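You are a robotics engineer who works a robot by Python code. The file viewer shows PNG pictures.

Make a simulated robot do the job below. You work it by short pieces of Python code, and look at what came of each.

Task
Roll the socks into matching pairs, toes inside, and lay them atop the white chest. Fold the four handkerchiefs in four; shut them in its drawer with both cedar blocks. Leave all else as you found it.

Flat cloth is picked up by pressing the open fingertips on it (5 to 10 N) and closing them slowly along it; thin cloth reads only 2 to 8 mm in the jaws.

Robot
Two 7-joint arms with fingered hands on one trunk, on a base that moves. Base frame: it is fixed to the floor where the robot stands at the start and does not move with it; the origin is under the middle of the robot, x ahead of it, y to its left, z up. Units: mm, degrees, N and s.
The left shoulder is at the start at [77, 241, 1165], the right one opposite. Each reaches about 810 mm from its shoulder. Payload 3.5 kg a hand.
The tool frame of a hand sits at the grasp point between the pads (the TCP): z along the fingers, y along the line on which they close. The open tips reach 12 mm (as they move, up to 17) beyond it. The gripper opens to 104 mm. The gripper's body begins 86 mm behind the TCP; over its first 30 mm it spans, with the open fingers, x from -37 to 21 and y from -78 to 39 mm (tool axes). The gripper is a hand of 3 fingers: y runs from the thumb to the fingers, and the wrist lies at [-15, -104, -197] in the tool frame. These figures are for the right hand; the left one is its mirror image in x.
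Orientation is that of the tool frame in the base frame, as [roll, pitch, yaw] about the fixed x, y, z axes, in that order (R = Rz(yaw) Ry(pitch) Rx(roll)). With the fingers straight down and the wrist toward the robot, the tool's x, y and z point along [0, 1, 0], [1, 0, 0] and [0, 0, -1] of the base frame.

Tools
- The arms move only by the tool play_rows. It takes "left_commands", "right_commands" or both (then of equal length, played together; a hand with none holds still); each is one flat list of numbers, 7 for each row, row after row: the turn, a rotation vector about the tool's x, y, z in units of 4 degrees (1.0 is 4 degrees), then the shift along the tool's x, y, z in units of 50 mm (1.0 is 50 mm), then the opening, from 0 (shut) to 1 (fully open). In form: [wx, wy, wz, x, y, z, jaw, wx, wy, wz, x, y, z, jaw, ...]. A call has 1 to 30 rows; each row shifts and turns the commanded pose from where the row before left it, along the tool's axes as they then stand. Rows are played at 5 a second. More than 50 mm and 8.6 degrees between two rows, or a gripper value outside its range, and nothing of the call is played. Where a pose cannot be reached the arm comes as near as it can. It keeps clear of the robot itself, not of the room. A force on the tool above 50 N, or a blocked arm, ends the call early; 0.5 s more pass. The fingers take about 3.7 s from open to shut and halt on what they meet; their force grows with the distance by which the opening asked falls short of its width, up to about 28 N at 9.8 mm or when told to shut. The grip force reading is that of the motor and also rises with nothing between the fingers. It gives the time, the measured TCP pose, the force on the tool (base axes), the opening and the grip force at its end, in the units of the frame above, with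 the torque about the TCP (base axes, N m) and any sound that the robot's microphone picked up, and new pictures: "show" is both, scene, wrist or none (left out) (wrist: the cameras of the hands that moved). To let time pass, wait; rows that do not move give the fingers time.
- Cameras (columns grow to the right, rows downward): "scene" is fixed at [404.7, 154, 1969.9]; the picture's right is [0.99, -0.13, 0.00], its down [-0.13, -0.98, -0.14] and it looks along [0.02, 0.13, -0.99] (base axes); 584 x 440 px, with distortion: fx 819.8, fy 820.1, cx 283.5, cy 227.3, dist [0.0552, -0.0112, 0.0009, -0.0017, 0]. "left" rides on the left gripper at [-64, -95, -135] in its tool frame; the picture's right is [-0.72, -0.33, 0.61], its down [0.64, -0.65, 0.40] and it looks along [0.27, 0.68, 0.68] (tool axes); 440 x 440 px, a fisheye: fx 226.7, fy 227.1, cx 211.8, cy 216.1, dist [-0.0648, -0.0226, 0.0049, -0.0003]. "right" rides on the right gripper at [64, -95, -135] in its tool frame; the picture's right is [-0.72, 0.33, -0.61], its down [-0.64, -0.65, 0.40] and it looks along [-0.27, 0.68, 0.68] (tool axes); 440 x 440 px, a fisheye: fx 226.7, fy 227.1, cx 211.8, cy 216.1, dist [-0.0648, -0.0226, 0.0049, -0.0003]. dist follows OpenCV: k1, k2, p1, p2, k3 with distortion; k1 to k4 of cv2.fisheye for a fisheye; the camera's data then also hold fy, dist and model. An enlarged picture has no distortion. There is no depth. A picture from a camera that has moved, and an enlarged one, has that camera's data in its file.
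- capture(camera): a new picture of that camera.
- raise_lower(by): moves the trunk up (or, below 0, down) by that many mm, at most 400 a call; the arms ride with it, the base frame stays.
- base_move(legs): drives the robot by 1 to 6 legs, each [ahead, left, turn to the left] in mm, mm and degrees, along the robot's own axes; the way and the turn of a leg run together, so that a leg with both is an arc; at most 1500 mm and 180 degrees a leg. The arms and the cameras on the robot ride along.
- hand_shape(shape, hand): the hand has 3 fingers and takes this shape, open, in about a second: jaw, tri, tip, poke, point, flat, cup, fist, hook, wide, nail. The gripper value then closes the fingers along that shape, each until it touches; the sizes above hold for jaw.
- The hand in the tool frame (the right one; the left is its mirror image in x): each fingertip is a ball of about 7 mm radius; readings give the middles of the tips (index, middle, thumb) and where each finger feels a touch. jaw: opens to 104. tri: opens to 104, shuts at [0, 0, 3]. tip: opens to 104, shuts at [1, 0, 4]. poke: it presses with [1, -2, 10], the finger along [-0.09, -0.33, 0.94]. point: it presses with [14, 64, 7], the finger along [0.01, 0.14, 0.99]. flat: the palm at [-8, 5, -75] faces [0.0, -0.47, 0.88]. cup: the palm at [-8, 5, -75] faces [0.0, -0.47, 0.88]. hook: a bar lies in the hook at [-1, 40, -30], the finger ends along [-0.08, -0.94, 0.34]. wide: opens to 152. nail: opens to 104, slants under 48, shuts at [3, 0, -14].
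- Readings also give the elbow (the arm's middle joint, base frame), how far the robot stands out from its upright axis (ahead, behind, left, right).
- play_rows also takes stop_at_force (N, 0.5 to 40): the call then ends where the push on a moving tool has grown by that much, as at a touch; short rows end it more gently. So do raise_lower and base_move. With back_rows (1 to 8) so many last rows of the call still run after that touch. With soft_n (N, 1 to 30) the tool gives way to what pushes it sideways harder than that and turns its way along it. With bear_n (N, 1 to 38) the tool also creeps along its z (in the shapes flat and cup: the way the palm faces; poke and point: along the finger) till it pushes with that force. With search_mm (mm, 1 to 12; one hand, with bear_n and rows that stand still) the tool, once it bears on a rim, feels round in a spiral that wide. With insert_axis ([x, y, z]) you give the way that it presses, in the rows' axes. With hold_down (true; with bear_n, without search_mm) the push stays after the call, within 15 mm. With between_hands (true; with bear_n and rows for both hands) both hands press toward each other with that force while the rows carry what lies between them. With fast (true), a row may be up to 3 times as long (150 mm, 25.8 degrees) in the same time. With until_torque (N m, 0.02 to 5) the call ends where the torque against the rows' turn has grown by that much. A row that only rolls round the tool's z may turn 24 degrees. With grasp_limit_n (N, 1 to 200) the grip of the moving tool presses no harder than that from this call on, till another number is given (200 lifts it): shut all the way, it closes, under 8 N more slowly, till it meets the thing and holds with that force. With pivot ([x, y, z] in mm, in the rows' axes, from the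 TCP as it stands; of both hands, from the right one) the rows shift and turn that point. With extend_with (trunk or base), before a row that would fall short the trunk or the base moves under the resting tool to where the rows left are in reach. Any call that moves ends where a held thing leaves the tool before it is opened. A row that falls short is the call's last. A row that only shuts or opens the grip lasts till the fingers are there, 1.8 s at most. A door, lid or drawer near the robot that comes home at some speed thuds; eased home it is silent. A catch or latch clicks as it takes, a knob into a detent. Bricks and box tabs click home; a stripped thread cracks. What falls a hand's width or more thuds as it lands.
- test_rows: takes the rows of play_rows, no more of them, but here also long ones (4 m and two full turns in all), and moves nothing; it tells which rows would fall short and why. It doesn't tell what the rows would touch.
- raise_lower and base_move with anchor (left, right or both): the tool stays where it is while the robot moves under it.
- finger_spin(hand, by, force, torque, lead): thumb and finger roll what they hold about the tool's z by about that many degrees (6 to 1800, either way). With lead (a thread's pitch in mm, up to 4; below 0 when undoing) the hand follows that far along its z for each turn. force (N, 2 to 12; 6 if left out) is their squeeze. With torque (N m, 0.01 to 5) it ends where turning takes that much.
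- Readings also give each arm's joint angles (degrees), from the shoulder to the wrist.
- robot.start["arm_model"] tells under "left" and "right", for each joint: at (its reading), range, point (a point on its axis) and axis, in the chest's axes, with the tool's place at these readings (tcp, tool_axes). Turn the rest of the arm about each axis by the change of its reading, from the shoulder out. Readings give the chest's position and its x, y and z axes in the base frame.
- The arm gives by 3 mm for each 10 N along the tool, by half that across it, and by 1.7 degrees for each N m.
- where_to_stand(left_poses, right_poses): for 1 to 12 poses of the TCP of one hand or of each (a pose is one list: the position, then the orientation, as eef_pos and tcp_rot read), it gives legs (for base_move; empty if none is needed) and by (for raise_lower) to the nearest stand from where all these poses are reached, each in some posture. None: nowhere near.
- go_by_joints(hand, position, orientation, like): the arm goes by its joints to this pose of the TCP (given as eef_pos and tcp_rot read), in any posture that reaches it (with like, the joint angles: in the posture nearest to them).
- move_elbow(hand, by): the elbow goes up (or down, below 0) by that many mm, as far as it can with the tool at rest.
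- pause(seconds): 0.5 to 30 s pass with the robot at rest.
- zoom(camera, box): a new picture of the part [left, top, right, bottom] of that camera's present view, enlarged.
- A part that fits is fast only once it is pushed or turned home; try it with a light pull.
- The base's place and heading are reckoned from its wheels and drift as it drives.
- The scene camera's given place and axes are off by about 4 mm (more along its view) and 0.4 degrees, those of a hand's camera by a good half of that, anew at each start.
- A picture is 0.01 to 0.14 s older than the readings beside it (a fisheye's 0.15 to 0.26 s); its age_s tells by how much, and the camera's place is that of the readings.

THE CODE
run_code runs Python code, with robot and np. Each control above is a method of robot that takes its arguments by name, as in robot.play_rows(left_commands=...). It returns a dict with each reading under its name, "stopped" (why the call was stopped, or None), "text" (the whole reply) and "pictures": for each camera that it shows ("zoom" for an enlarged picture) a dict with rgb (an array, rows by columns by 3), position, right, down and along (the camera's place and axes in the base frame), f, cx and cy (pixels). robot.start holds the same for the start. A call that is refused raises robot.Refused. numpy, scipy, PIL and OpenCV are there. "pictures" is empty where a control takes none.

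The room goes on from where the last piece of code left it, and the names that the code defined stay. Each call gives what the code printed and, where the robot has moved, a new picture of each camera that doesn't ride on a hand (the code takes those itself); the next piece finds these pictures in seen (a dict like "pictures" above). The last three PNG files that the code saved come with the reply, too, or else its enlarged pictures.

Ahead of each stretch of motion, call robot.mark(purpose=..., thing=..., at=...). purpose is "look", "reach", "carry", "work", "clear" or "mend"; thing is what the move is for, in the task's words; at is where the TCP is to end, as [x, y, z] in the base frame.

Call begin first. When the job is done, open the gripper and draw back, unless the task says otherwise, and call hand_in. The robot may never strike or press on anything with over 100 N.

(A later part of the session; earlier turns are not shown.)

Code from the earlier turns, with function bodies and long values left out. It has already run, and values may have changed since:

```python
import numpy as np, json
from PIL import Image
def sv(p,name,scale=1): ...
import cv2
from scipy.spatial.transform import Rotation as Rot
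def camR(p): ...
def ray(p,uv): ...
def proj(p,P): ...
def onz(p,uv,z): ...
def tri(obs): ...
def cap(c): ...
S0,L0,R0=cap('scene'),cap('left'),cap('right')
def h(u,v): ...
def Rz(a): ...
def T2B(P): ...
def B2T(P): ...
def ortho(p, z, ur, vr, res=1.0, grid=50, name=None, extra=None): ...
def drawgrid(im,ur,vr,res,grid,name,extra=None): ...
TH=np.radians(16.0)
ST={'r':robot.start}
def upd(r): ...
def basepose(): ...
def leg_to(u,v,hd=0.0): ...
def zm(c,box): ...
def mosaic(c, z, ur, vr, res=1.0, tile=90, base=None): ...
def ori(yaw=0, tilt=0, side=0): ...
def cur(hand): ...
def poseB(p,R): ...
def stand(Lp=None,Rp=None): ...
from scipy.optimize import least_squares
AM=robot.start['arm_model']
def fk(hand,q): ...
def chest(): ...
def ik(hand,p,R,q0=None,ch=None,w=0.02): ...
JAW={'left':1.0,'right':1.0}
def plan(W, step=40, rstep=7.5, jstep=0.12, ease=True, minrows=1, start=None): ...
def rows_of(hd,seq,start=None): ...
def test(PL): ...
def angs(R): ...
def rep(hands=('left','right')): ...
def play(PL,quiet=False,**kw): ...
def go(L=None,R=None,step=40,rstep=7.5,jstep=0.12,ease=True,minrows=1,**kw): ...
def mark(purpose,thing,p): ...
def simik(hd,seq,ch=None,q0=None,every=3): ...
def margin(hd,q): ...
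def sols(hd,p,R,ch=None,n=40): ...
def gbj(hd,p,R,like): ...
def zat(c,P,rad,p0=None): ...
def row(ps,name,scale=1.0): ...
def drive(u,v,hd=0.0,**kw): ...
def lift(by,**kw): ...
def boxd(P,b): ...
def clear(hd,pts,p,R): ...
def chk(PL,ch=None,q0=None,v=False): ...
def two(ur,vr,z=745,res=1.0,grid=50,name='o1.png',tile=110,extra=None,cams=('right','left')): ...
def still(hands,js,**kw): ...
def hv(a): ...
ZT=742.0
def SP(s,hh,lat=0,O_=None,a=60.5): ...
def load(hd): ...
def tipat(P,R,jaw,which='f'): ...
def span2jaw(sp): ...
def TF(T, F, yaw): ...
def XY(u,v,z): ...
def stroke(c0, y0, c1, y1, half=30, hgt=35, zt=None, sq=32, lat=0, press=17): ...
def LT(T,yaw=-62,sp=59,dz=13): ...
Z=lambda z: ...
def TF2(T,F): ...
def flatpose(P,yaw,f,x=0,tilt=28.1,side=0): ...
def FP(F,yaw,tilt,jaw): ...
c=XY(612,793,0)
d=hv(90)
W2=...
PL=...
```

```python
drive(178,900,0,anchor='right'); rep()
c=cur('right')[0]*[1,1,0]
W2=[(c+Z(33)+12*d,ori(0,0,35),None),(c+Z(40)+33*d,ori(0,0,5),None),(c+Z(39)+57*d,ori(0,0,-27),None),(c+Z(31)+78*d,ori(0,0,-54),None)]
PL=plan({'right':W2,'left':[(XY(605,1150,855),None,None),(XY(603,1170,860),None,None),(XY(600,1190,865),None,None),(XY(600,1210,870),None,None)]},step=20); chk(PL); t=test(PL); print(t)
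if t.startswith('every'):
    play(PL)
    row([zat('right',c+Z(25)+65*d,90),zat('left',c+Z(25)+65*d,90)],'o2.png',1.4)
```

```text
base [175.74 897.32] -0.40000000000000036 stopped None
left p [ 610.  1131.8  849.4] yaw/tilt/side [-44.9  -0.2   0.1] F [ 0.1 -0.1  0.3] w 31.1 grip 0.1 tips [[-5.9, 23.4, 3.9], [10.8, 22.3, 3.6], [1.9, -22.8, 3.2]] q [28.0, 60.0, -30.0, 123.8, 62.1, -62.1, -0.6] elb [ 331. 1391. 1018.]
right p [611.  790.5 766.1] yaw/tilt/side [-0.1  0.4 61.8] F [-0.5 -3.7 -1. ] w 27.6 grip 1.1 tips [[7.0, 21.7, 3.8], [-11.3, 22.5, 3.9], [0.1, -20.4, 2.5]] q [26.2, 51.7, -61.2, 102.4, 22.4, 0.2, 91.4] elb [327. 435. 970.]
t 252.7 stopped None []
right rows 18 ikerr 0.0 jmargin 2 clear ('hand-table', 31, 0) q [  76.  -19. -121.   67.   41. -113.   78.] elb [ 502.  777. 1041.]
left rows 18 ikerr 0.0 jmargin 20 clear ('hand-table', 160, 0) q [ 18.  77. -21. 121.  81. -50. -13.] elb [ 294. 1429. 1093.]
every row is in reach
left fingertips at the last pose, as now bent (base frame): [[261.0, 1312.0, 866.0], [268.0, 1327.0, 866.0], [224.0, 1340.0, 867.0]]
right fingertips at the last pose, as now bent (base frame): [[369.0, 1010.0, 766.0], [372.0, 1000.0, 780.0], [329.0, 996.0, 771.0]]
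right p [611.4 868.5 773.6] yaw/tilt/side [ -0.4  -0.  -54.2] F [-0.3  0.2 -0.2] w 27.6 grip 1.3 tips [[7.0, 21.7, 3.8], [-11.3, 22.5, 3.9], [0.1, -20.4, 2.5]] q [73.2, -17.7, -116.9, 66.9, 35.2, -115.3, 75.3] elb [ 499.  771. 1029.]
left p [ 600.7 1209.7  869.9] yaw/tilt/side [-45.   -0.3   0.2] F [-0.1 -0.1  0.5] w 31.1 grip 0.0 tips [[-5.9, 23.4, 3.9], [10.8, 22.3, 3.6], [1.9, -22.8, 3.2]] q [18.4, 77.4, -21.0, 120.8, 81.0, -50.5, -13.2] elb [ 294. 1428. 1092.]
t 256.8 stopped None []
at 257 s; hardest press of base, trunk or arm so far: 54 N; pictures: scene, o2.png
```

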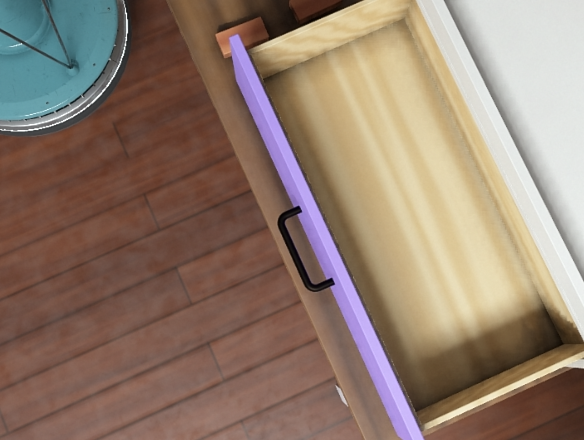

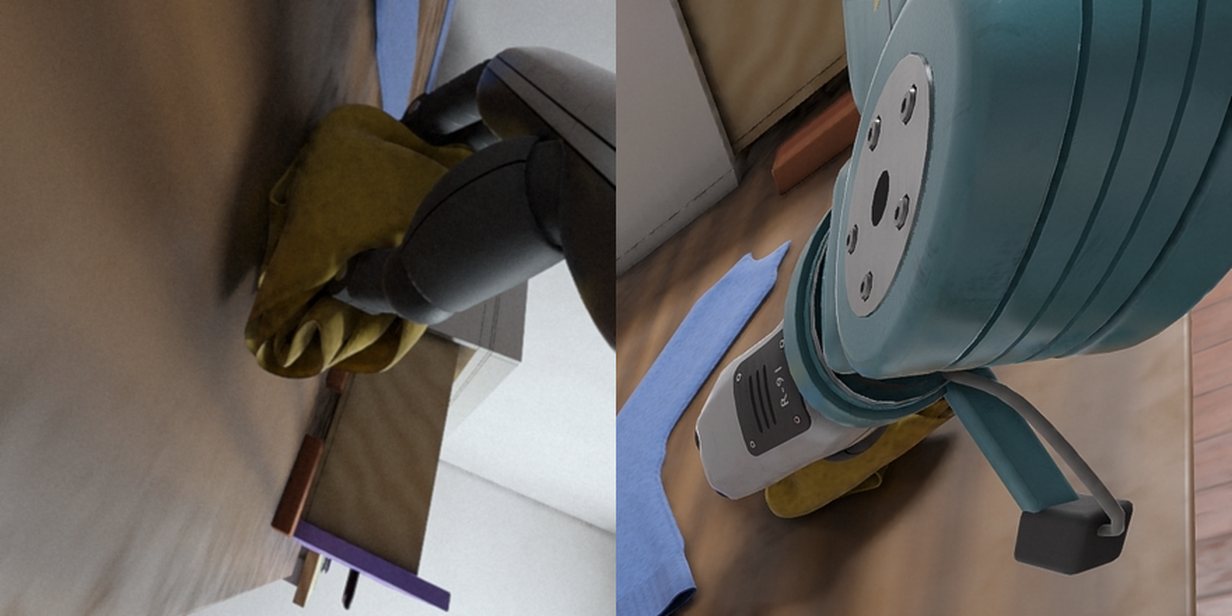

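```python
for n,a,b in [('tray inner back-right bottom',(432,124),(489,174))]:
    X,e=tri([(L0,h(*a)),(R0,h(*b))]); print(n,B2T(X),e)
Image.fromarray(np.hstack([cv2.resize(L0['rgb'][30:90,195:285],None,fx=7,fy=7,interpolation=cv2.INTER_CUBIC),cv2.resize(R0['rgb'][55:115,195:285],None,fx=7,fy=7,interpolation=cv2.INTER_CUBIC)])).save('o1.png')
p,R=cur('right'); cp,cR=chest()
W=[(p+[0,0,70],ori(5,0,-54),None),(XY(690,720,990),ori(30,0,-54),None),(XY(800,480,1060),ori(45,0,-54),None),(XY(880,320,1045),ori(45,0,-54),None),(XY(890,305,975),ori(45,0,-54),None)]
PL=plan({'right':W},step=40); chk(PL,v=True); print(test(PL))
```

```text
tray inner back-right bottom [1187.7  -201.3   875.99] [14.887001859905036, 14.887001859905117]
right 0 [611. 869. 797.] [  83.  -19. -123.   73.   48. -113.   81.] [ 514.  777. 1069.] ('cam-table', 54) 0.0
right 1 [611. 869. 822.] [  89.  -19. -124.   80.   53. -113.   83.] [ 523.  776. 1096.] ('cam-table', 80) 0.0
right 2 [611. 868. 847.] [  94.  -18. -123.   85.   56. -113.   84.] [ 530.  773. 1121.] ('cam-table', 104) 0.0
right 3 [615. 863. 871.] [  98.  -16. -121.   92.   56. -113.   83.] [ 537.  761. 1144.] ('cam-table', 129) 0.0
right 4 [623. 848. 896.] [ 103.  -11. -120.  100.   55. -112.   82.] [ 545.  739. 1169.] ('cam-table', 154) 0.0
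right 5 [636. 824. 922.] [ 108.   -5. -120.  108.   54. -110.   79.] [ 550.  707. 1196.] ('cam-table', 179) 0.0
right 6 [652. 794. 946.] [ 114.    2. -120.  116.   51. -106.   76.] [ 550.  667. 1224.] ('cam-table', 204) 0.0
right 7 [670. 760. 968.] [ 119.   11. -122.  122.   47. -100.   71.] [ 541.  621. 1250.] ('cam-table', 226) 0.0
right 8 [687. 726. 987.] [ 124.   20. -125.  127.   42.  -93.   65.] [ 525.  574. 1270.] ('cam-table', 245) 0.0
right 9 [ 702.  694. 1002.] [ 128.   28. -128.  129.   38.  -86.   60.] [ 504.  533. 1281.] ('cam-table', 260) 0.0
right 10 [ 718.  660. 1017.] [ 132.   36. -131.  129.   35.  -78.   53.] [ 478.  494. 1286.] ('cam-table', 275) 0.0
right 11 [ 735.  623. 1032.] [ 136.   44. -135.  127.   33.  -69.   45.] [ 449.  459. 1285.] ('hand-chest', 247) 0.0
right 12 [ 752.  585. 1044.] [ 140.   52. -138.  124.   33.  -60.   37.] [ 420.  431. 1279.] ('hand-chest', 214) 0.0
right 13 [ 769.  547. 1053.] [ 143.   57. -141.  119.   35.  -50.   28.] [ 397.  412. 1271.] ('hand-chest', 183) 0.0
right 14 [ 786.  510. 1058.] [ 146.   60. -144.  113.   38.  -40.   19.] [ 382.  401. 1266.] ('hand-chest', 156) 0.0
right 15 [ 803.  474. 1060.] [ 146.   63. -145.  105.   44.  -32.    9.] [ 375.  395. 1257.] ('hand-chest', 132) 0.0
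right 16 [ 821.  435. 1059.] [ 143.   63. -145.   96.   52.  -25.   -2.] [ 379.  395. 1253.] ('hand-chest', 112) 0.0
right 17 [ 841.  396. 1057.] [ 140.   61. -145.   85.   67.  -18.  -18.] [ 390.  399. 1250.] ('hand-chest', 101) 0.0
right 18 [ 858.  361. 1054.] [ 131.   61. -137.   74.   90.  -17.  -45.] [ 402.  401. 1232.] ('hand-chest', 98) 0.0
right 19 [ 871.  336. 1050.] [ 121.   61. -125.   63.  106.  -19.  -66.] [ 415.  404. 1211.] ('hand-chest', 94) 0.0
right 20 [ 880.  320. 1045.] [ 115.   59. -117.   56.  114.  -22.  -77.] [ 426.  410. 1199.] ('hand-chest', 89) 0.0
right 21 [ 885.  312. 1030.] [ 110.   58. -113.   51.  119.  -22.  -84.] [ 435.  414. 1186.] ('hand-chest', 74) 0.0
right 22 [ 888.  307. 1003.] [ 103.   57. -107.   47.  123.  -21.  -91.] [ 442.  419. 1168.] ('hand-chest', 46) 0.0
right 23 [890. 305. 975.] [  97.   55. -103.   44.  127.  -20.  -97.] [ 447.  424. 1150.] ('hand-chest', 19) 0.0
right rows 24 ikerr 0.0 jmargin 2 clear ('hand-chest', 19, 23) q [  97.   55. -103.   44.  127.  -20.  -97.] elb [ 447.  424. 1150.]
every row is in reach
right fingertips at the last pose, as now bent (base frame): [[784.0, 560.0, 966.0], [793.0, 555.0, 979.0], [767.0, 522.0, 971.0]]
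at 257 s; hardest press of base, trunk or arm so far: 54 N; pictures: scene, o1.png
```

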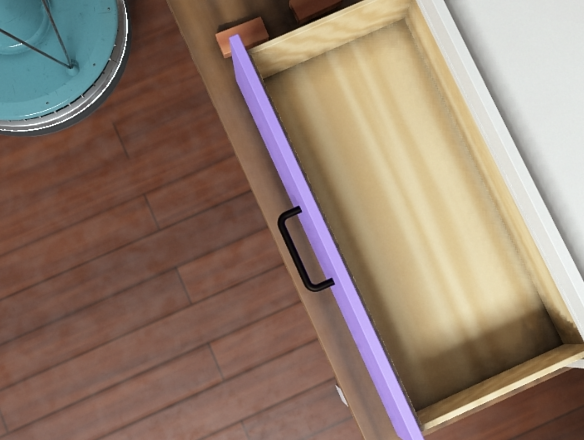

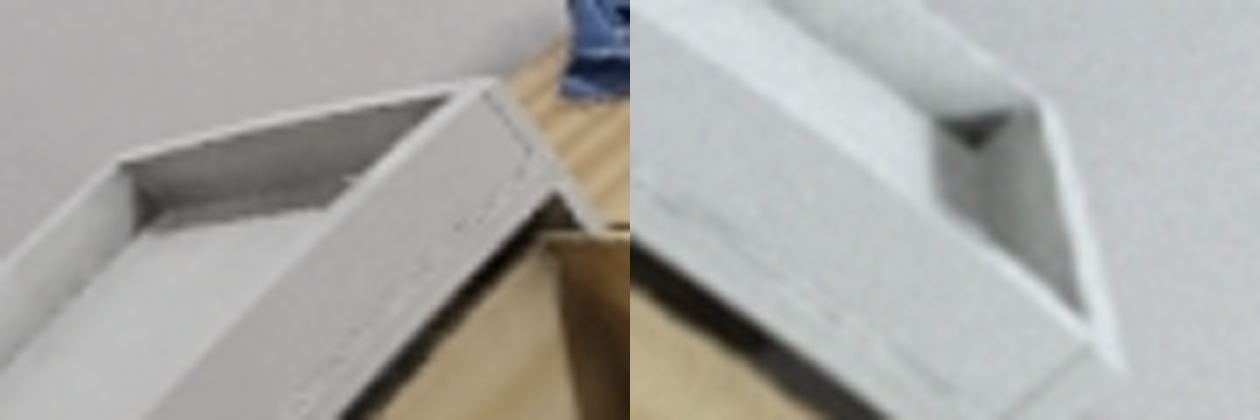

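```python
top,e=tri([(L0,(213.1,53.5)),(R0,(251.6,69.9))]); print(B2T(top),e)
for pp,uv in ((L0,(214.5,61.6)),(R0,(242.4,73.8))):
    dd=ray(pp,[uv])[0]; t=np.dot(top[:2]-pp['position'][:2],dd[:2])/np.dot(dd[:2],dd[:2]); print('floor z',(pp['position']+t*dd)[2])
mark('carry','yellow socks',XY(895,305,955))
W=[(p+[0,0,70],ori(5,0,-52),None),(XY(690,720,990),ori(30,0,-50),None),(XY(800,480,1055),ori(45,0,-48),None),(XY(885,315,1040),ori(45,0,-48),None)]
PL=plan({'right':W},step=40); play(PL)
pp=cur('right')[0]
row([cap('right'),zat('left',pp,110),zm('scene',[400,0,584,140])],'o2.png',1.2)
```

```text
[1052.33 -142.17  962.79] [4.695857386179174, 4.6958573861791795]
floor z 935.636776531484
floor z 927.7859524721894
right p [ 887.9  316.5 1036.6] yaw/tilt/side [ 45.    0.6 -47.6] F [-0.1  0.   0.8] w 27.6 grip 0.8 tips [[7.0, 21.7, 3.8], [-11.3, 22.5, 3.9], [0.1, -20.4, 2.5]] q [106.0, 53.7, -101.6, 40.9, 119.5, -34.2, -87.4] elb [ 453.  429. 1181.]
t 261.8 stopped None []
at 262 s; hardest press of base, trunk or arm so far: 54 N; pictures: scene, o2.png
```

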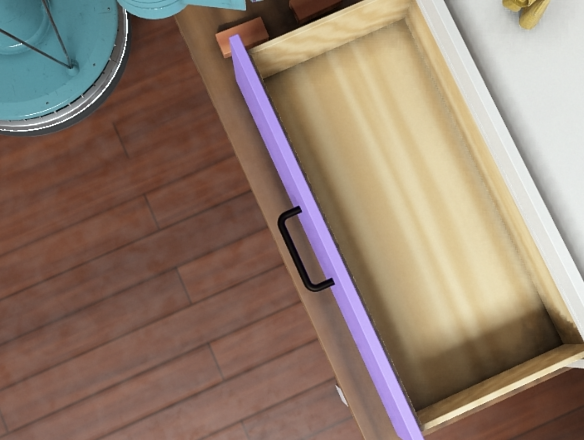

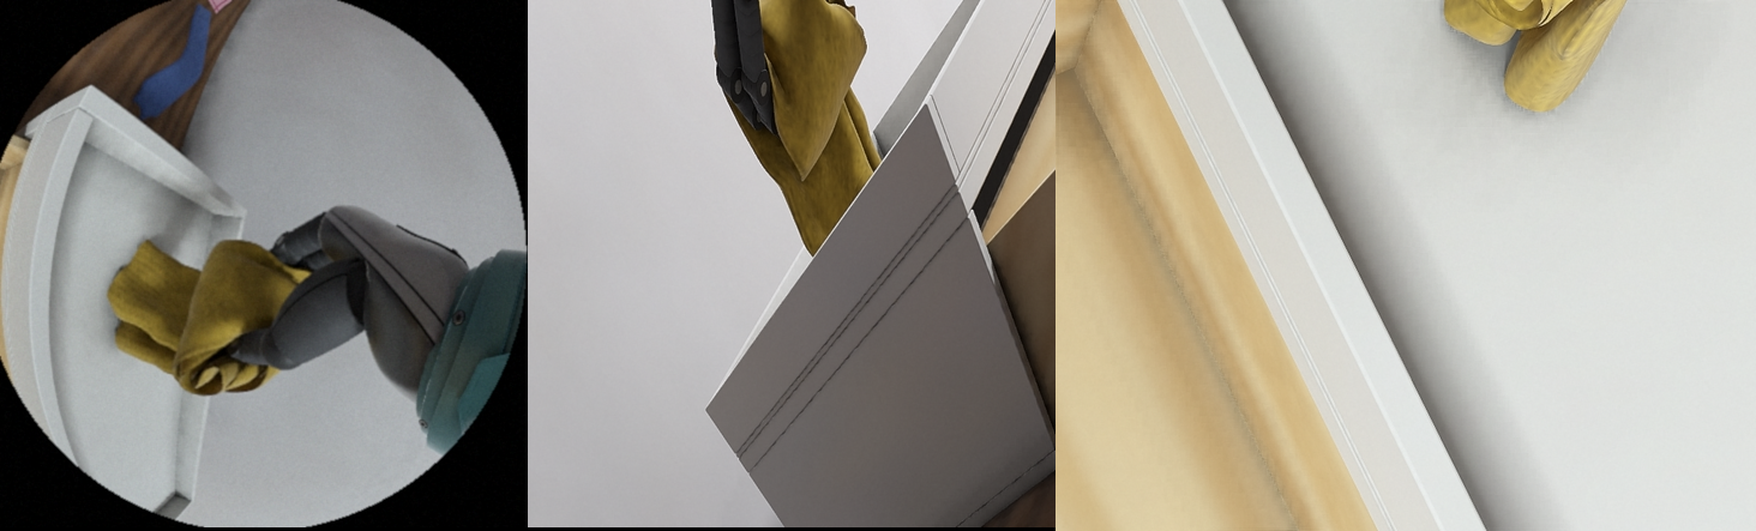

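```python
Rp=cap('right')
a=Rp['rgb']; 
print(B2T(onz(Rp,[(91.5,96.5)],968)),'front-left top corner;', B2T(onz(Rp,[(76,72)],968)), B2T(onz(Rp,[(205,176)],968)))
tgt=XY(905,300,962); R=ori(45,0,-50)
print('cam',tgt+R@[64,-95,-135],'body',tgt+R@[21,-25,-100],tgt+R@[21,-78,-116],'wrist',tgt+R@[-15,-104,-197])
PL=plan({'right':[(XY(900,305,1005),ori(45,0,-49),None),(tgt,R,None)]},step=12); chk(PL)
r=play(PL,stop_at_force=6)
pp=cur('right')[0]
row([zat('right',pp,90),zm('scene',[400,0,584,140])],'o2.png',1.3)
```

```text
[[797.56 407.75 968.  ]] front-left top corner; [[775.13 415.7  968.  ]] [[1052.13  411.78  968.  ]]
cam [735.61 335.04 999.75] body [ 823.61  346.03 1010.19] [ 777.47  317.22 1020.48] wrist [ 731.57  326.35 1100.12]
right rows 8 ikerr 1.1 jmargin 9 clear ('hand-chest', 11, 7) q [  91.   40.  -86.   11.  134.  -36. -116.] elb [ 501.  485. 1130.]
right p [903.7 299.6 962.4] yaw/tilt/side [ 45.   -0.2 -50.5] F [-0.3 -0.5  1.4] w 27.6 grip 0.4 tips [[7.0, 21.7, 3.8], [-11.3, 22.5, 3.9], [0.1, -20.4, 2.5]] q [90.6, 41.3, -84.6, 14.9, 130.5, -34.4, -114.1] elb [ 495.  478. 1131.]
t 266.7 stopped None []
at 267 s; hardest press of base, trunk or arm so far: 54 N; pictures: scene, o2.png
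```

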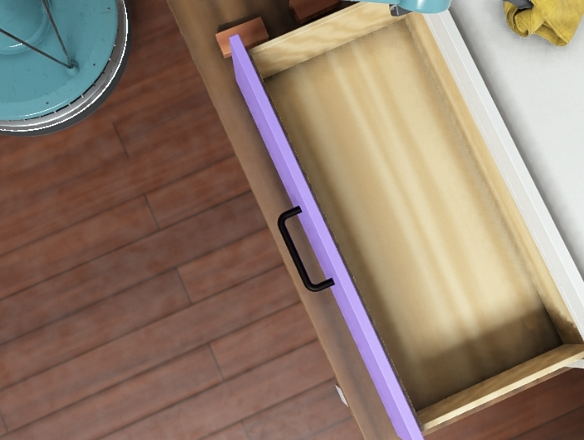

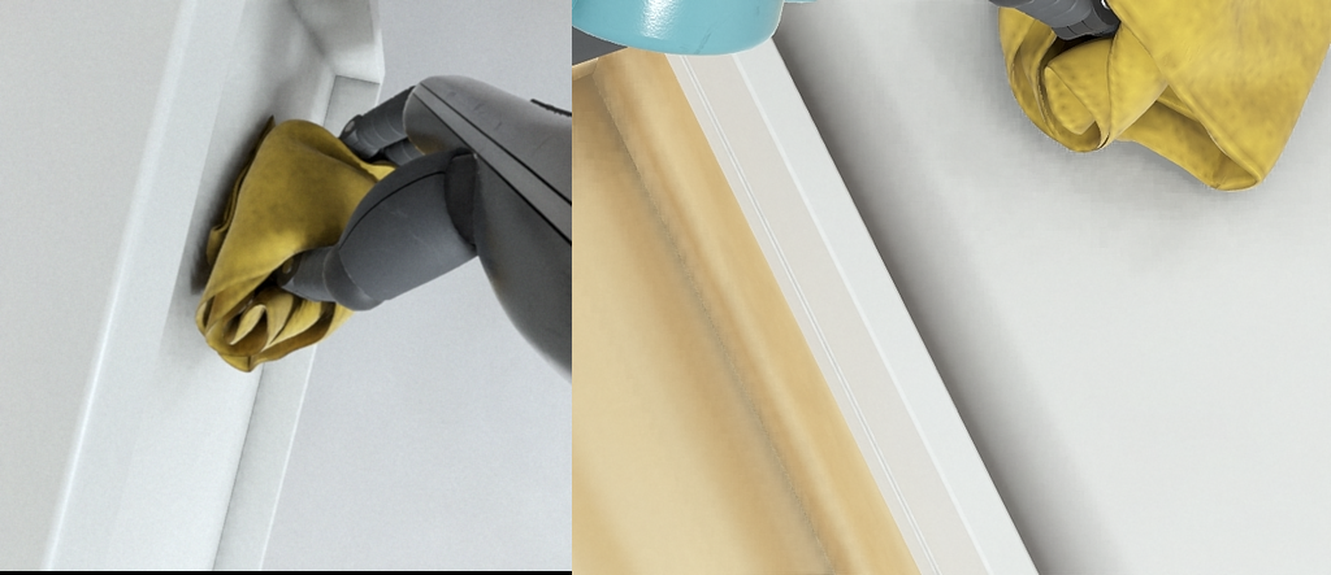

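```python
b=basepose(); bT=B2T([b[0],b[1],0])
drive(bT[0]+8,bT[1]-18,b[2]-np.degrees(TH)); rep(['right'])
p,R=cur('right')
mark('clear','yellow socks',p+[-30,30,130])
PL=plan({'right':[(p,R,0.85),(p+[-8,8,45],ori(45,0,-42),0.9),(p+[-35,25,125],ori(35,0,-15),0.9)]},step=22,jstep=0.07); chk(PL); play(PL)
Rp=cap('right'); a=mosaic('right',955,(780,1020),(180,420),0.4,tile=110,base=Rp); drawgrid(a,(780,1020),(180,420),0.4,20,'o1.png')
row([zat('right',XY(910,290,950),100),zm('scene',[440,0,584,110])],'o2.png',1.3)
```

```text
base [183.28 877.16] 0.0 stopped None
right p [911.5 283.2 963.1] yaw/tilt/side [ 45.   -0.2 -50.5] F [-0.3 -0.   1.1] w 27.6 grip 0.5 tips [[7.0, 21.7, 3.8], [-11.3, 22.5, 3.9], [0.1, -20.4, 2.5]] q [90.6, 41.3, -84.6, 14.9, 130.5, -34.4, -114.0] elb [ 504.  461. 1131.]
t 268.0 stopped None []
right rows 13 ikerr 35.7 jmargin 9 clear ('hand-chest', 12, 0) q [112.  40. -99.  11. 121. -65. -72.] elb [ 504.  468. 1218.]
right p [909.8 284.7 963.9] yaw/tilt/side [ 44.8   0.2 -49.4] F [-0.1 -0.7  0.7] w 132.7 grip 0.1 tips [[5.3, 74.3, -6.5], [-10.6, 74.1, -5.2], [-1.3, -74.2, -6.8]] q [91.4, 36.8, -80.0, 5.3, 129.4, -39.1, -118.3] elb [ 517.  480. 1135.]
t 271.4 stopped None []
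at 271 s; hardest press of base, trunk or arm so far: 54 N; pictures: scene, o1.png, o2.png
```

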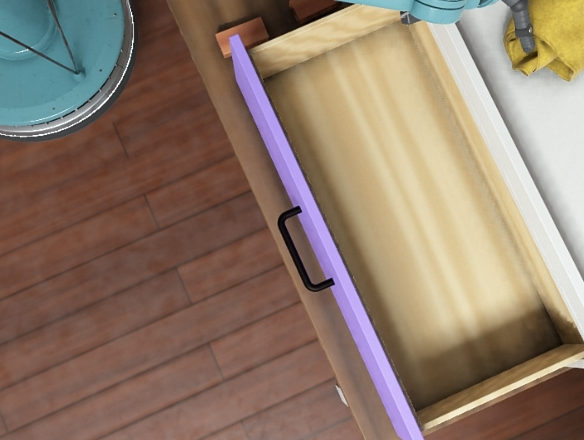

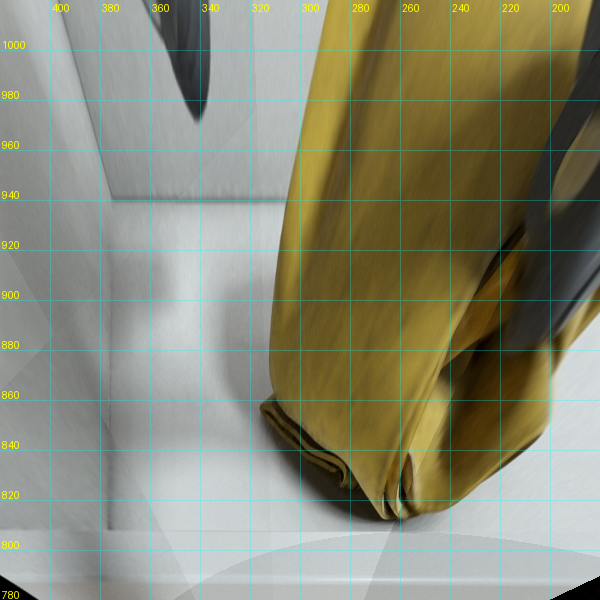

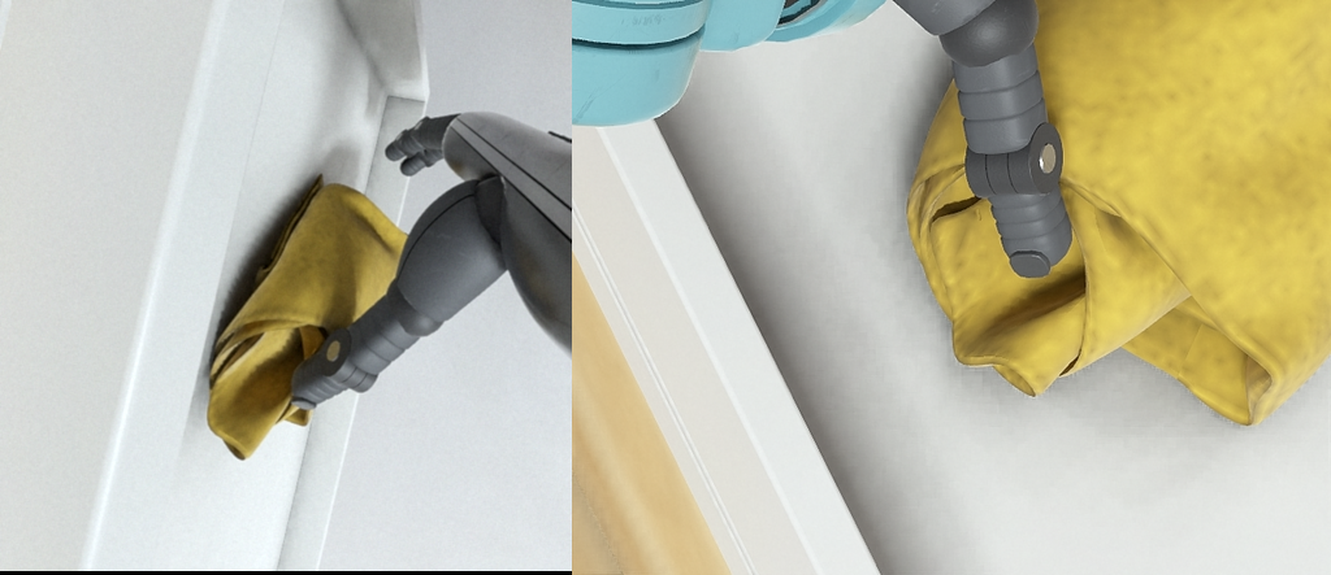

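```python
print(ST['r']['text'])
```

```text
clock: 271.4
left_eef_pos: [255.6, 1313.7, 870.0]
left_tcp_rot: [-179.8, -0.2, 61.1]
left_force: [0.1, 0.5, -0.1]
left_wrist_torque: [-0.04, -0.02, -0.04]
left_width: 31.1
left_finger_force: 0.0
left_shape: jaw
left_fingertips: [[-5.9, 23.4, 3.9], [10.8, 22.3, 3.6], [1.9, -22.8, 3.2]]
left_joint angles: [18.3, 77.2, -21.2, 120.7, 80.8, -50.4, -13.3]
left_elbow: [-100.0, 1440.0, 1093.0]
right_eef_pos: [796.1, 524.4, 963.9]
right_tcp_rot: [179.8, 49.4, 150.8]
right_force: [0.1, -0.7, 0.7]
right_wrist_torque: [0.05, 0.1, 0.14]
right_width: 132.7
right_finger_force: 0.1
right_shape: wide
right_fingertips: [[5.3, 74.3, -6.5], [-10.6, 74.1, -5.2], [-1.3, -74.2, -6.8]]
right_joint angles: [91.4, 36.8, -80.0, 5.3, 129.4, -39.1, -118.3]
right_elbow: [365.0, 604.0, 1135.0]
right hand out of reach, approached as far as the arm can: row 7 (row 7: the arm is stretched; short by 22.0 mm and 4.0 degrees)
right joints allow a turn about the tool's z of: [0.0, 0.0]
trunk travel left (down, up): [-262.0, 492.0]
robot x, y, heading: [-65.5, 893.6, 16.0]
stands out: [790.0, 240.0, 600.0, 660.0]
chest position: [-10.3, 911.7, 1168.0]
chest axes: [[0.9496, 0.2697, -0.1599], [-0.2732, 0.962, 0.0], [0.1538, 0.0437, 0.9871]]
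hardest press of base, trunk or arm so far: 54 N
stops so far: 2
at 271 s; hardest press of base, trunk or arm so far: 54 N; pictures: none, as the robot has not moved
```

```python
def play(PL,quiet=False,**kw):
    N=len(next(iter(PL.values()))); i=0; nch=int(np.ceil(N/30)); ch=int(np.ceil(N/nch))
    while i<N:
        r=upd(robot.play_rows(**{hd+'_commands':rows_of(hd,s[i:i+ch]) for hd,s in PL.items()},**kw))
        for hd,s in PL.items(): JAW[hd]=s[min(i+ch,N)-1][2]
        i+=ch
        bad=[l for l in r['text'].split('\n') if 'out of reach' in l or 'leant' in l or 'heard' in l or 'sound' in l]
        if bad: print('!!',bad)
        ST['bad']=bool(r['stopped']) or any('out of reach' in l or 'leant' in l for l in bad)
        if ST['bad']: break
    if not quiet: rep(list(PL))
    return r
p,R=cur('right')
PL=plan({'right':[(p+[-22,12,40],ori(45,0,-48),1.0),(p+[-70,45,105],ori(35,0,-25),1.0),(p+[-85,55,125],ori(20,0,0),1.0)]},step=25,jstep=0.07); chk(PL); play(PL)
Rp=cap('right'); a=mosaic('right',955,(780,1020),(180,420),0.4,tile=110,base=Rp); drawgrid(a,(780,1020),(180,420),0.4,20,'o1.png')
row([zat('right',XY(910,290,950),100),zm('scene',[440,0,584,110])],'o2.png',1.3)
```

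```text
right rows 11 ikerr 22.0 jmargin 2 clear ('hand-chest', 27, 0) q [114.  41. -95.  11. 116. -76. -51.] elb [ 499.  462. 1226.]
!! ['right hand out of reach, approached as far as the arm can: row 10 (row 10: the arm is stretched; short by 2.0 mm and 5.0 degrees)']
right p [ 826.1  339.6 1086.2] yaw/tilt/side [24.5  0.6 -7.8] F [-0.1  0.1  0.4] w 151.9 grip 0.0 tips [[6.1, 81.7, -14.1], [-10.6, 83.0, -12.3], [0.4, -82.8, -14.9]] q [114.0, 40.9, -95.4, 12.9, 114.5, -73.8, -57.0] elb [ 499.  462. 1226.]
t 274.0 stopped None []
at 274 s; hardest press of base, trunk or arm so far: 54 N; pictures: scene, o1.png, o2.png
```

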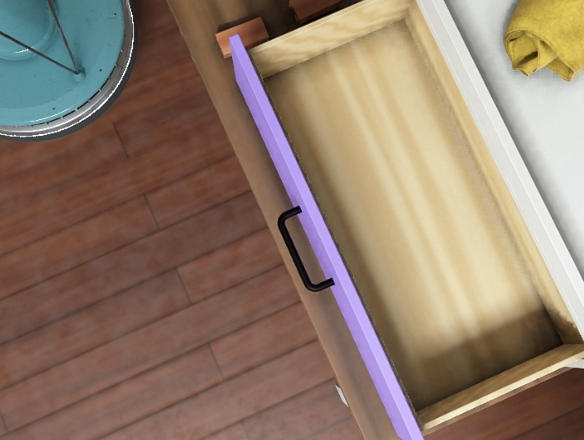

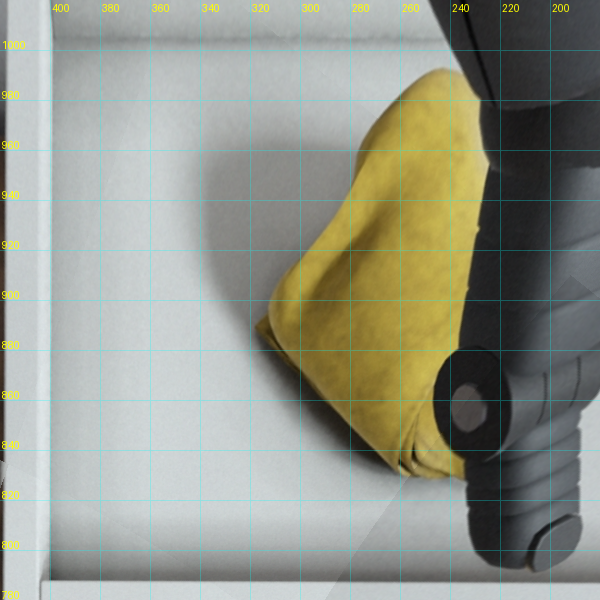

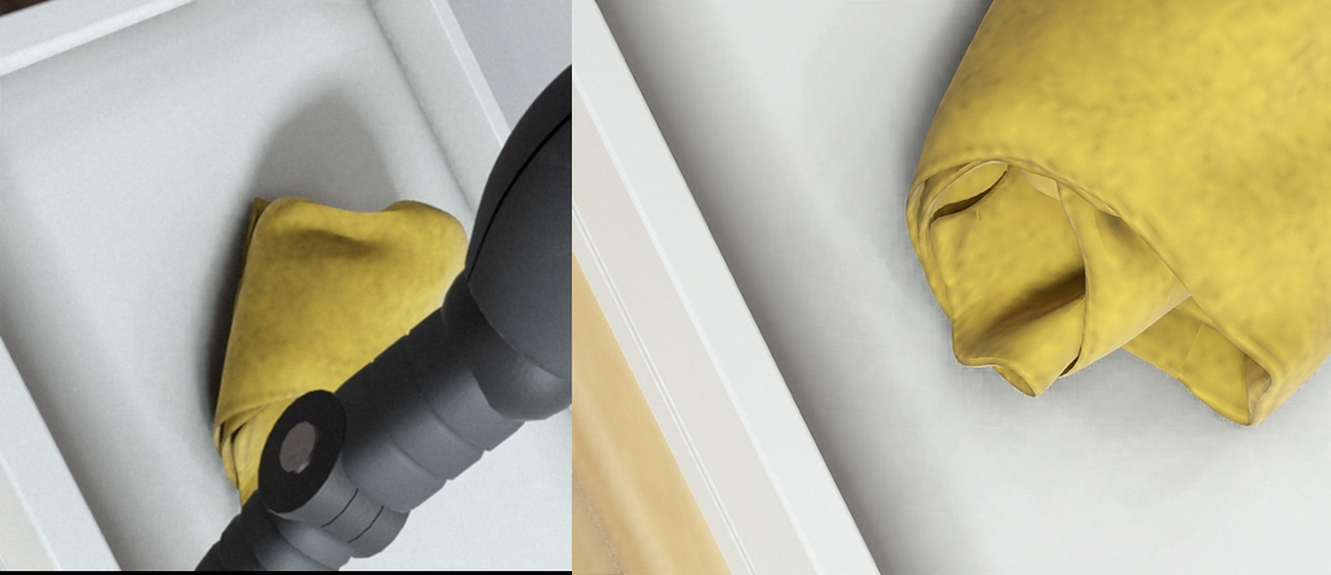

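```python
def chest_at(u,v,dz,hd=0):
    x=57.6-0.385*dz; a=np.radians(9.2-0.061*dz); Rh=Rz(np.radians(hd))
    return (np.array([u,v,0])+Rh@np.array([x,0,1168+dz]),Rh@Rot.from_euler('y',a).as_matrix())
gL=XY(1030,918,742); gR=XY(1022,612,742)
for bu,bv,dz in ((250,860,-180),(270,860,-180),(270,880,-150),(290,880,-120)):
    ch=chest_at(bu,bv,dz); print(bu,bv,dz)
    for hd,g,y in (('left',gL,-45),('right',gR,42)):
        for qs in (np.array([81,28,-40,50,70,-70,-30.]),):
            q,e,pts=ik(hd,g+[0,0,11],ori(y),qs,ch); print('  ',hd,round(e,1),q.round(0),pts[3].round(0),clear(hd,pts,g+[0,0,11],ori(y)))
```

```text
250 860 -180
   left 0.1 [100.  -2. -46.  22.  63. -62. -31.] [ 695. 1069.  946.] ('hand-table', 63)
   right 0.0 [ 93.  22. -41.  38.  69. -71. -38.] [677. 526. 917.] ('fore-chest', 31)
270 860 -180
   left 0.0 [ 93.   5. -48.  43.  60. -67. -20.] [ 710. 1107.  911.] ('hand-table', 63)
   right 0.0 [ 88.  27. -41.  52.  68. -73. -32.] [681. 501. 897.] ('fore-chest', 13)
270 880 -150
   left 0.0 [ 94.  -2. -48.  26.  61. -60. -27.] [ 700. 1086.  954.] ('hand-table', 63)
   right 0.0 [ 87.  24. -41.  40.  70. -69. -41.] [675. 532. 930.] ('fore-chest', 35)
290 880 -120
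   left 0.0 [ 87.  -0. -49.  32.  60. -58. -25.] [ 703. 1096.  959.] ('hand-table', 63)
   right 0.0 [ 81.  26. -41.  44.  70. -67. -40.] [675. 526. 941.] ('fore-chest', 31)
at 274 s; hardest press of base, trunk or arm so far: 54 N; pictures: none, as the robot has not moved
```

```python
def ikq3(hd,p,R,ch,q3=-42):
    cp,cR=ch; pl=cR.T@(np.array(p)-cp); Rl=cR.T@R; rg=np.array(AM[hd]['range']); q0=np.array([70,25,q3,60,70,-70,-30.])
    def f(q):
        a,b,_=fk(hd,q); return np.r_[a-pl,200*Rot.from_matrix(b@Rl.T).as_rotvec(),0.3*(q[2]-q3)]
    s=least_squares(f,q0,bounds=(rg[:,0]+1,rg[:,1]-1)); pts=fk(hd,s.x)[2]@cR.T+cp
    return s.x,float(np.linalg.norm(s.fun[:6])),pts
for dz in (0,-50,-100,-150):
    for hd,P,y in (('right',XY(965,640,1000+dz),36),('left',XY(950,925,1000+dz),-42)):
        q,e,pts=ikq3(hd,P,ori(y),chest_at(275,895,dz)); print(dz,hd,round(e,1),q.round(0),pts[3].round(0),clear(hd,pts,P,ori(y)))
for hd,P,y in (('right',XY(1024,618,753),38),('left',XY(1030,918,753),-42),('right',XY(1000,630,830),38)):
    q,e,pts=ikq3(hd,P,ori(y),chest_at(275,895,-150)); print(hd,round(e,1),q.round(0),pts[3].round(0),clear(hd,pts,P,ori(y)))
```

```text
0 right 0.0 [ 84.  27. -42.  53.  67. -77. -23.] [ 625.  533. 1112.] ('fore-chest', 140)
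0 left 0.0 [ 84.   3. -42.  52.  51. -77.  -9.] [ 649. 1131. 1106.] ('hand-wall', 209)
-50 right 0.0 [ 84.  31. -42.  62.  67. -79. -18.] [ 632.  514. 1050.] ('fore-chest', 87)
-50 left 0.0 [ 84.   5. -42.  61.  50. -80.  -4.] [ 665. 1145. 1039.] ('hand-wall', 209)
-100 right 0.0 [ 85.  35. -42.  70.  68. -79. -14.] [640. 498. 991.] ('fore-chest', 44)
-100 left 0.0 [ 84.   8. -42.  69.  50. -83.  -1.] [ 680. 1156.  975.] ('fore-table', 175)
-150 right 0.0 [ 86.  38. -42.  77.  69. -80. -10.] [647. 483. 935.] ('fore-chest', 21)
-150 left 0.0 [ 85.   9. -42.  76.  49. -85.   3.] [ 695. 1165.  914.] ('fore-table', 114)
right 0.0 [ 85.  27. -42.  46.  69. -68. -34.] [673. 533. 923.] ('fore-chest', 39)
left 0.0 [ 90.  -3. -42.  32.  51. -62. -20.] [ 701. 1098.  938.] ('hand-table', 63)
right 0.0 [ 88.  33. -42.  62.  69. -77. -22.] [665. 508. 940.] ('fore-chest', 26)
at 274 s; hardest press of base, trunk or arm so far: 54 N; pictures: none, as the robot has not moved
```

```python
mark('reach','blue sock',XY(1024,618,754))
PL=plan({'right':[(XY(850,470,1070),ori(30,0),None),(XY(893,612,1000),ori(36,0),None)],'left':[(XY(740,1040,950),ori(-44,0),0.3),(XY(868,897,1000),ori(-42,0),0.26)]},step=40); chk(PL); play(PL)
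r=upd(robot.hand_shape(shape='jaw',hand='right')); JAW['right']=1.0
drive(275,905,0)
if not ST['r']['stopped']:
    lift(-150); rep(); chk({hd:[(*cur(hd),0)] for hd in ('left','right')})
    two((660,1180),(520,1040),res=0.8)
```

```text
right rows 12 ikerr 0.0 jmargin 20 clear ('hand-chest', 154, 7) q [105.  28. -97.  38. 115. -58. -31.] elb [ 538.  520. 1188.]
left rows 12 ikerr 0.0 jmargin 24 clear ('hand-table', 190, 0) q [ 88.   1. -47.  45.  56. -73. -10.] elb [ 561. 1104. 1124.]
right p [893.3 611.3 999.8] yaw/tilt/side [35.6  0.   0. ] F [-0.1 -0.2  0.1] w 151.9 grip 0.0 tips [[6.1, 81.7, -14.1], [-10.6, 83.0, -12.3], [0.4, -82.8, -14.9]] q [104.3, 28.4, -95.9, 38.4, 113.4, -58.6, -30.8] elb [ 538.  520. 1188.]
left p [867.8 895.9 999.9] yaw/tilt/side [-42.2  -0.1   0.2] F [-0.1  0.9  0.4] w 28.3 grip 0.0 tips [[-6.7, 19.9, 3.9], [10.9, 20.9, 3.8], [0.4, -22.1, 2.3]] q [87.3, 0.6, -45.9, 44.7, 54.5, -72.9, -10.1] elb [ 561. 1101. 1123.]
t 277.1 stopped None []
base [278.54 904.98] -0.3000000000000007 stopped None
chest [ 394.64  907.89 1019.3 ] [0.9109, 0.2577, -0.3222] None
left p [961.5 925.3 850.9] yaw/tilt/side [-42.2   0.2   0.2] F [0.1 0.4 0. ] w 28.3 grip 0.2 tips [[-6.7, 19.9, 3.9], [10.9, 20.9, 3.8], [0.4, -22.1, 2.3]] q [83.2, 2.5, -33.5, 72.9, 40.7, -88.4, -2.4] elb [ 698. 1145.  904.]
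right p [987.3 639.8 851. ] yaw/tilt/side [35.6  0.1 -0.2] F [ 0.1 -0.5  0.8] w 99.0 grip 0.1 tips [[5.7, 58.7, 2.9], [-10.7, 58.6, 3.4], [-0.6, -59.8, 1.0]] q [89.8, 37.3, -45.7, 69.7, 71.7, -77.4, -14.3] elb [657. 500. 949.]
t 281.9 stopped None []
left rows 1 ikerr 0.0 jmargin 26 clear ('fore-table', 104, 0) q [ 83.   3. -34.  73.  41. -88.  -2.] elb [ 697. 1145.  904.]
right rows 1 ikerr 0.0 jmargin 38 clear ('fore-chest', 27, 0) q [ 90.  37. -46.  70.  72. -77. -14.] elb [657. 500. 950.]
at 282 s; hardest press of base, trunk or arm so far: 54 N; pictures: scene, o1.png
```

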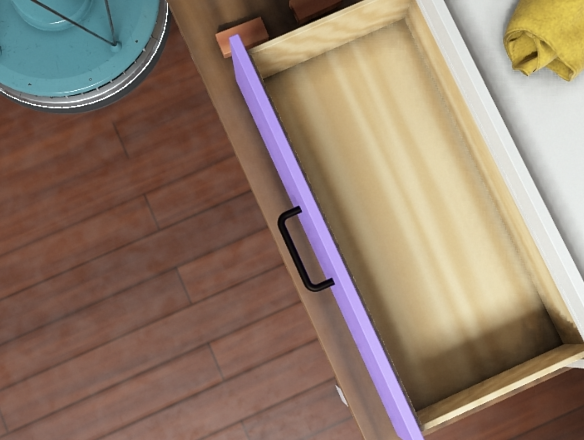

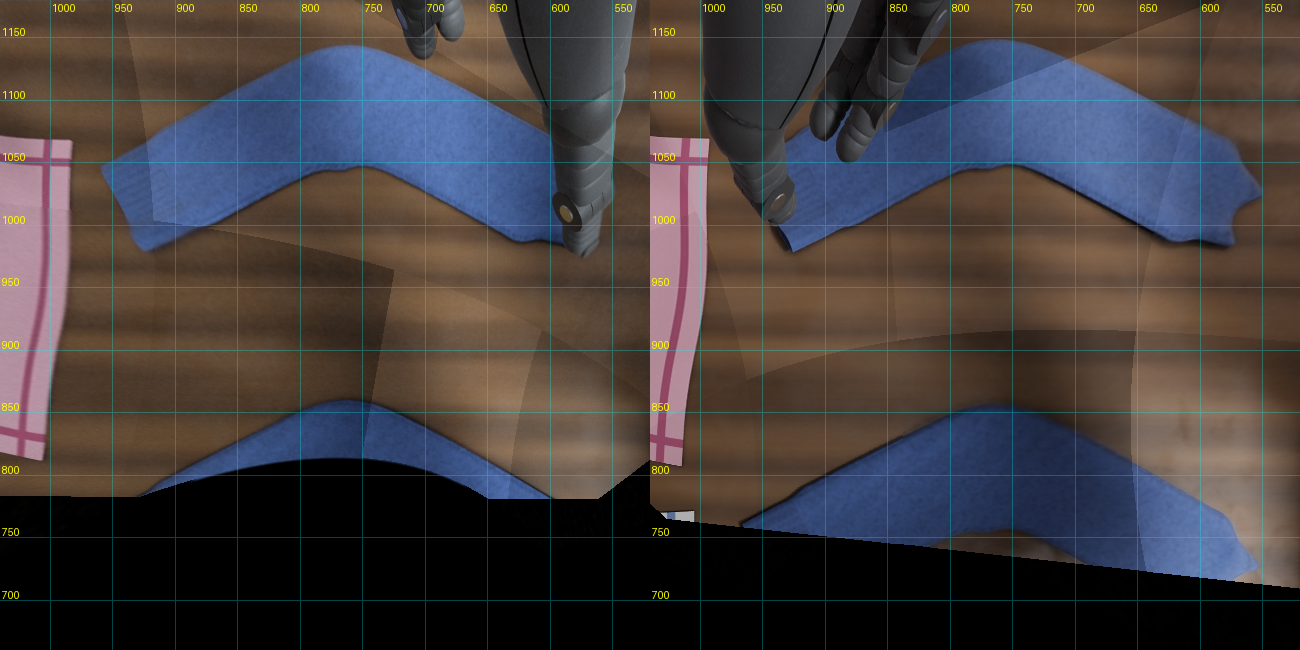

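```python
gL=XY(1026,914,ZT); gR=XY(1028,604,ZT)
PL=plan({'left':[(gL+[-10,0,55],ori(-48,2),0.27),(gL+[0,0,17],ori(-50,2),0.27)],'right':[(gR+[-8,6,55],ori(42,2),0.32),(gR+[0,0,17],ori(45,2),0.27)]},step=20,jstep=0.05); chk(PL); play(PL)
if not ST['bad']:
    mark('work','blue sock',gR+[0,0,11])
    still(['left','right'],[0.27]*5+list(np.linspace(0.27,0,7)[1:]),bear_n=7)
    row([zat('left',gL,60),zat('right',gR,60)],'o1.png',1.4)
```

```text
left rows 18 ikerr 0.0 jmargin 17 clear ('hand-table', 68, 17) q [ 89.  -6. -32.  33.  47. -65. -30.] elb [ 703. 1102.  933.]
right rows 18 ikerr 0.0 jmargin 32 clear ('fore-chest', 23, 6) q [ 90.  27. -43.  34.  79. -69. -51.] elb [682. 547. 944.]
left p [1026.9  914.   757.1] yaw/tilt/side [-49.9   1.6   0. ] F [0.3 0.  1.1] w 28.7 grip 0.1 tips [[-6.9, 21.1, 4.0], [10.9, 20.9, 3.8], [0.4, -22.1, 2.3]] q [91.8, -2.5, -47.5, 32.7, 61.1, -61.1, -27.2] elb [ 708. 1113.  942.]
right p [1028.2  604.5  757.2] yaw/tilt/side [44.8  1.8  0.3] F [ 0.  -0.2  0.1] w 26.9 grip 0.0 tips [[5.7, 19.3, 4.4], [-11.8, 22.2, 4.4], [0.3, -20.1, 3.0]] q [90.2, 27.1, -43.2, 34.4, 78.7, -69.7, -50.7] elb [683. 547. 943.]
t 285.9 stopped None []
left p [1027.4  913.9  751.4] yaw/tilt/side [-49.8   2.    0. ] F [1.3 0.6 6.9] w 5.9 grip 28.3 tips [[-6.9, 9.2, 2.9], [9.8, 6.3, 2.3], [-1.7, -4.4, 0.9]] q [91.4, -3.0, -47.0, 31.4, 61.1, -59.9, -28.2] elb [ 708. 1111.  940.]
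right p [1028.8  605.2  751.4] yaw/tilt/side [44.8  2.   0.3] F [-0.9  0.7  5.3] w 5.9 grip 27.9 tips [[7.4, 5.3, 2.1], [-10.7, 6.7, 0.9], [-0.8, -1.6, 0.1]] q [90.1, 26.3, -42.8, 32.5, 78.7, -69.0, -52.1] elb [684. 551. 942.]
t 289.6 stopped None []
at 290 s; hardest press of base, trunk or arm so far: 54 N; pictures: scene, o1.png
```

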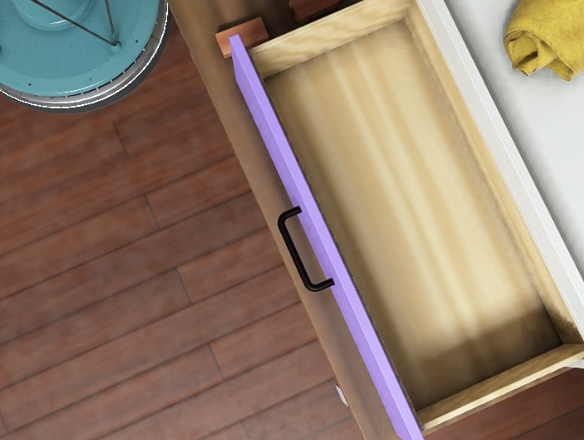

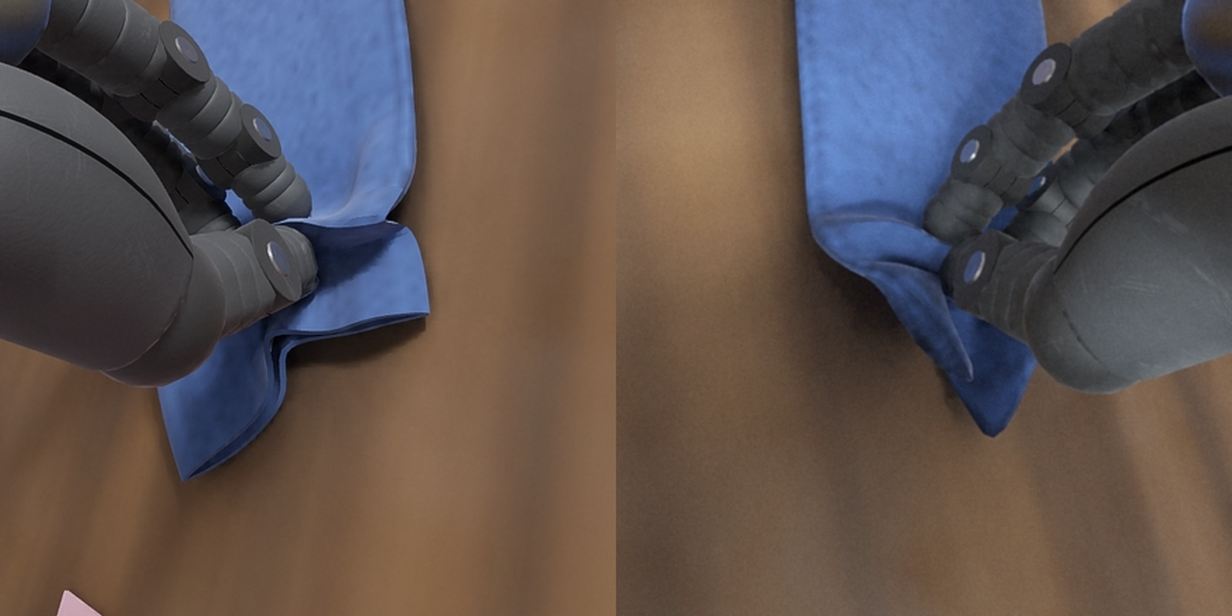

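```python
off=XY(-289,3,0)
tL=gL+XY(-285,5,0)+12*hv(-50); tR=gR+XY(-297,2,0)+12*hv(45)
mark('carry','blue sock',tR+[0,0,18])
PL=plan({'left':[(gL+[0,-5,40],None,0),(XY(990,904,860),ori(-50,0),0)],'right':[(gR+[0,5,40],None,0),(XY(985,615,860),ori(42,0),0)]},step=22); chk(PL); play(PL)
lift(90); rep()
cp,cR=chest()
for du in (-40,-70):
    d_=XY(du,0,0); st={hd:(cur(hd)[0]+d_,cur(hd)[1],0) for hd in ('left','right')}
    PL=plan({'left':[(tL+[110,0,165],ori(-54),0),(tL+[62,0,120],ori(-54),0),(tL+[0,0,18],ori(-52),0)],'right':[(tR+[110,0,165],ori(46),0),(tR+[62,0,120],ori(47),0),(tR+[0,0,18],ori(47),0)]},start=st); chk(PL,ch=(cp+d_,cR))
row([cap('left'),cap('right')],'o2.png',1.4)
```

```text
left rows 7 ikerr 0.0 jmargin 20 clear ('hand-table', 73, 0) q [ 96.   2. -48.  53.  60. -77. -11.] elb [ 714. 1139.  965.]
right rows 7 ikerr 0.0 jmargin 33 clear ('fore-chest', 15, 6) q [ 92.  38. -43.  63.  77. -81. -26.] elb [658. 498. 958.]
left p [989.5 903.8 854.8] yaw/tilt/side [-50.   -0.1   0. ] F [ 0.3  0.3 -0.1] w 1.4 grip 27.9 tips [[-6.1, 7.2, 3.4], [12.7, 5.5, 2.9], [0.9, -2.7, 0.9]] q [98.3, 4.9, -55.3, 54.1, 65.9, -73.1, -9.0] elb [ 716. 1149.  972.]
right p [984.9 614.  856. ] yaw/tilt/side [42.  -0.1 -0.1] F [-0.1  0.   0. ] w 1.0 grip 27.8 tips [[6.9, 3.8, 2.5], [-12.6, 6.6, 3.7], [-3.5, 0.1, 0.0]] q [90.8, 37.6, -42.4, 63.9, 75.7, -81.0, -26.5] elb [658. 498. 954.]
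t 291.9 stopped None []
chest [ 358.72  907.79 1109.2 ] [0.9389, 0.2657, -0.2189] None
left p [990.4 903.  942.8] yaw/tilt/side [-50.3  -0.2   0. ] F [ 0.1 -0.1  0.6] w 1.8 grip 27.9 tips [[-6.1, 7.2, 3.4], [12.7, 5.5, 2.9], [0.9, -2.7, 0.9]] q [95.8, -9.8, -29.8, 24.4, 46.8, -72.1, -29.0] elb [ 673. 1082. 1095.]
right p [985.8 614.5 944. ] yaw/tilt/side [42.2 -0.1 -0.3] F [0.3 0.  0.3] w 0.7 grip 27.8 tips [[6.0, 2.8, 1.8], [-11.4, 5.3, 3.2], [-3.5, 0.1, 0.0]] q [86.7, 24.3, -26.1, 44.9, 58.9, -84.9, -39.0] elb [ 652.  554. 1053.]
t 293.6 stopped None []
left rows 9 ikerr 0.0 jmargin 18 clear ('fore-table', 57, 8) q [ 43.  11. -41. 101.  33. -79.  -4.] elb [ 510. 1185.  857.]
right rows 9 ikerr 0.0 jmargin 24 clear ('fore-front', -22, 7) q [ 26.  44. -10. 105.  65. -74. -28.] elb [414. 462. 896.]
left rows 8 ikerr 0.0 jmargin 18 clear ('fore-table', 68, 7) q [ 47.   9. -39.  93.  34. -77.  -8.] elb [ 496. 1175.  868.]
right rows 8 ikerr 0.0 jmargin 26 clear ('fore-front', -14, 6) q [ 33.  42. -14.  98.  64. -74. -31.] elb [412. 472. 898.]
at 294 s; hardest press of base, trunk or arm so far: 54 N; pictures: scene, o2.png
```

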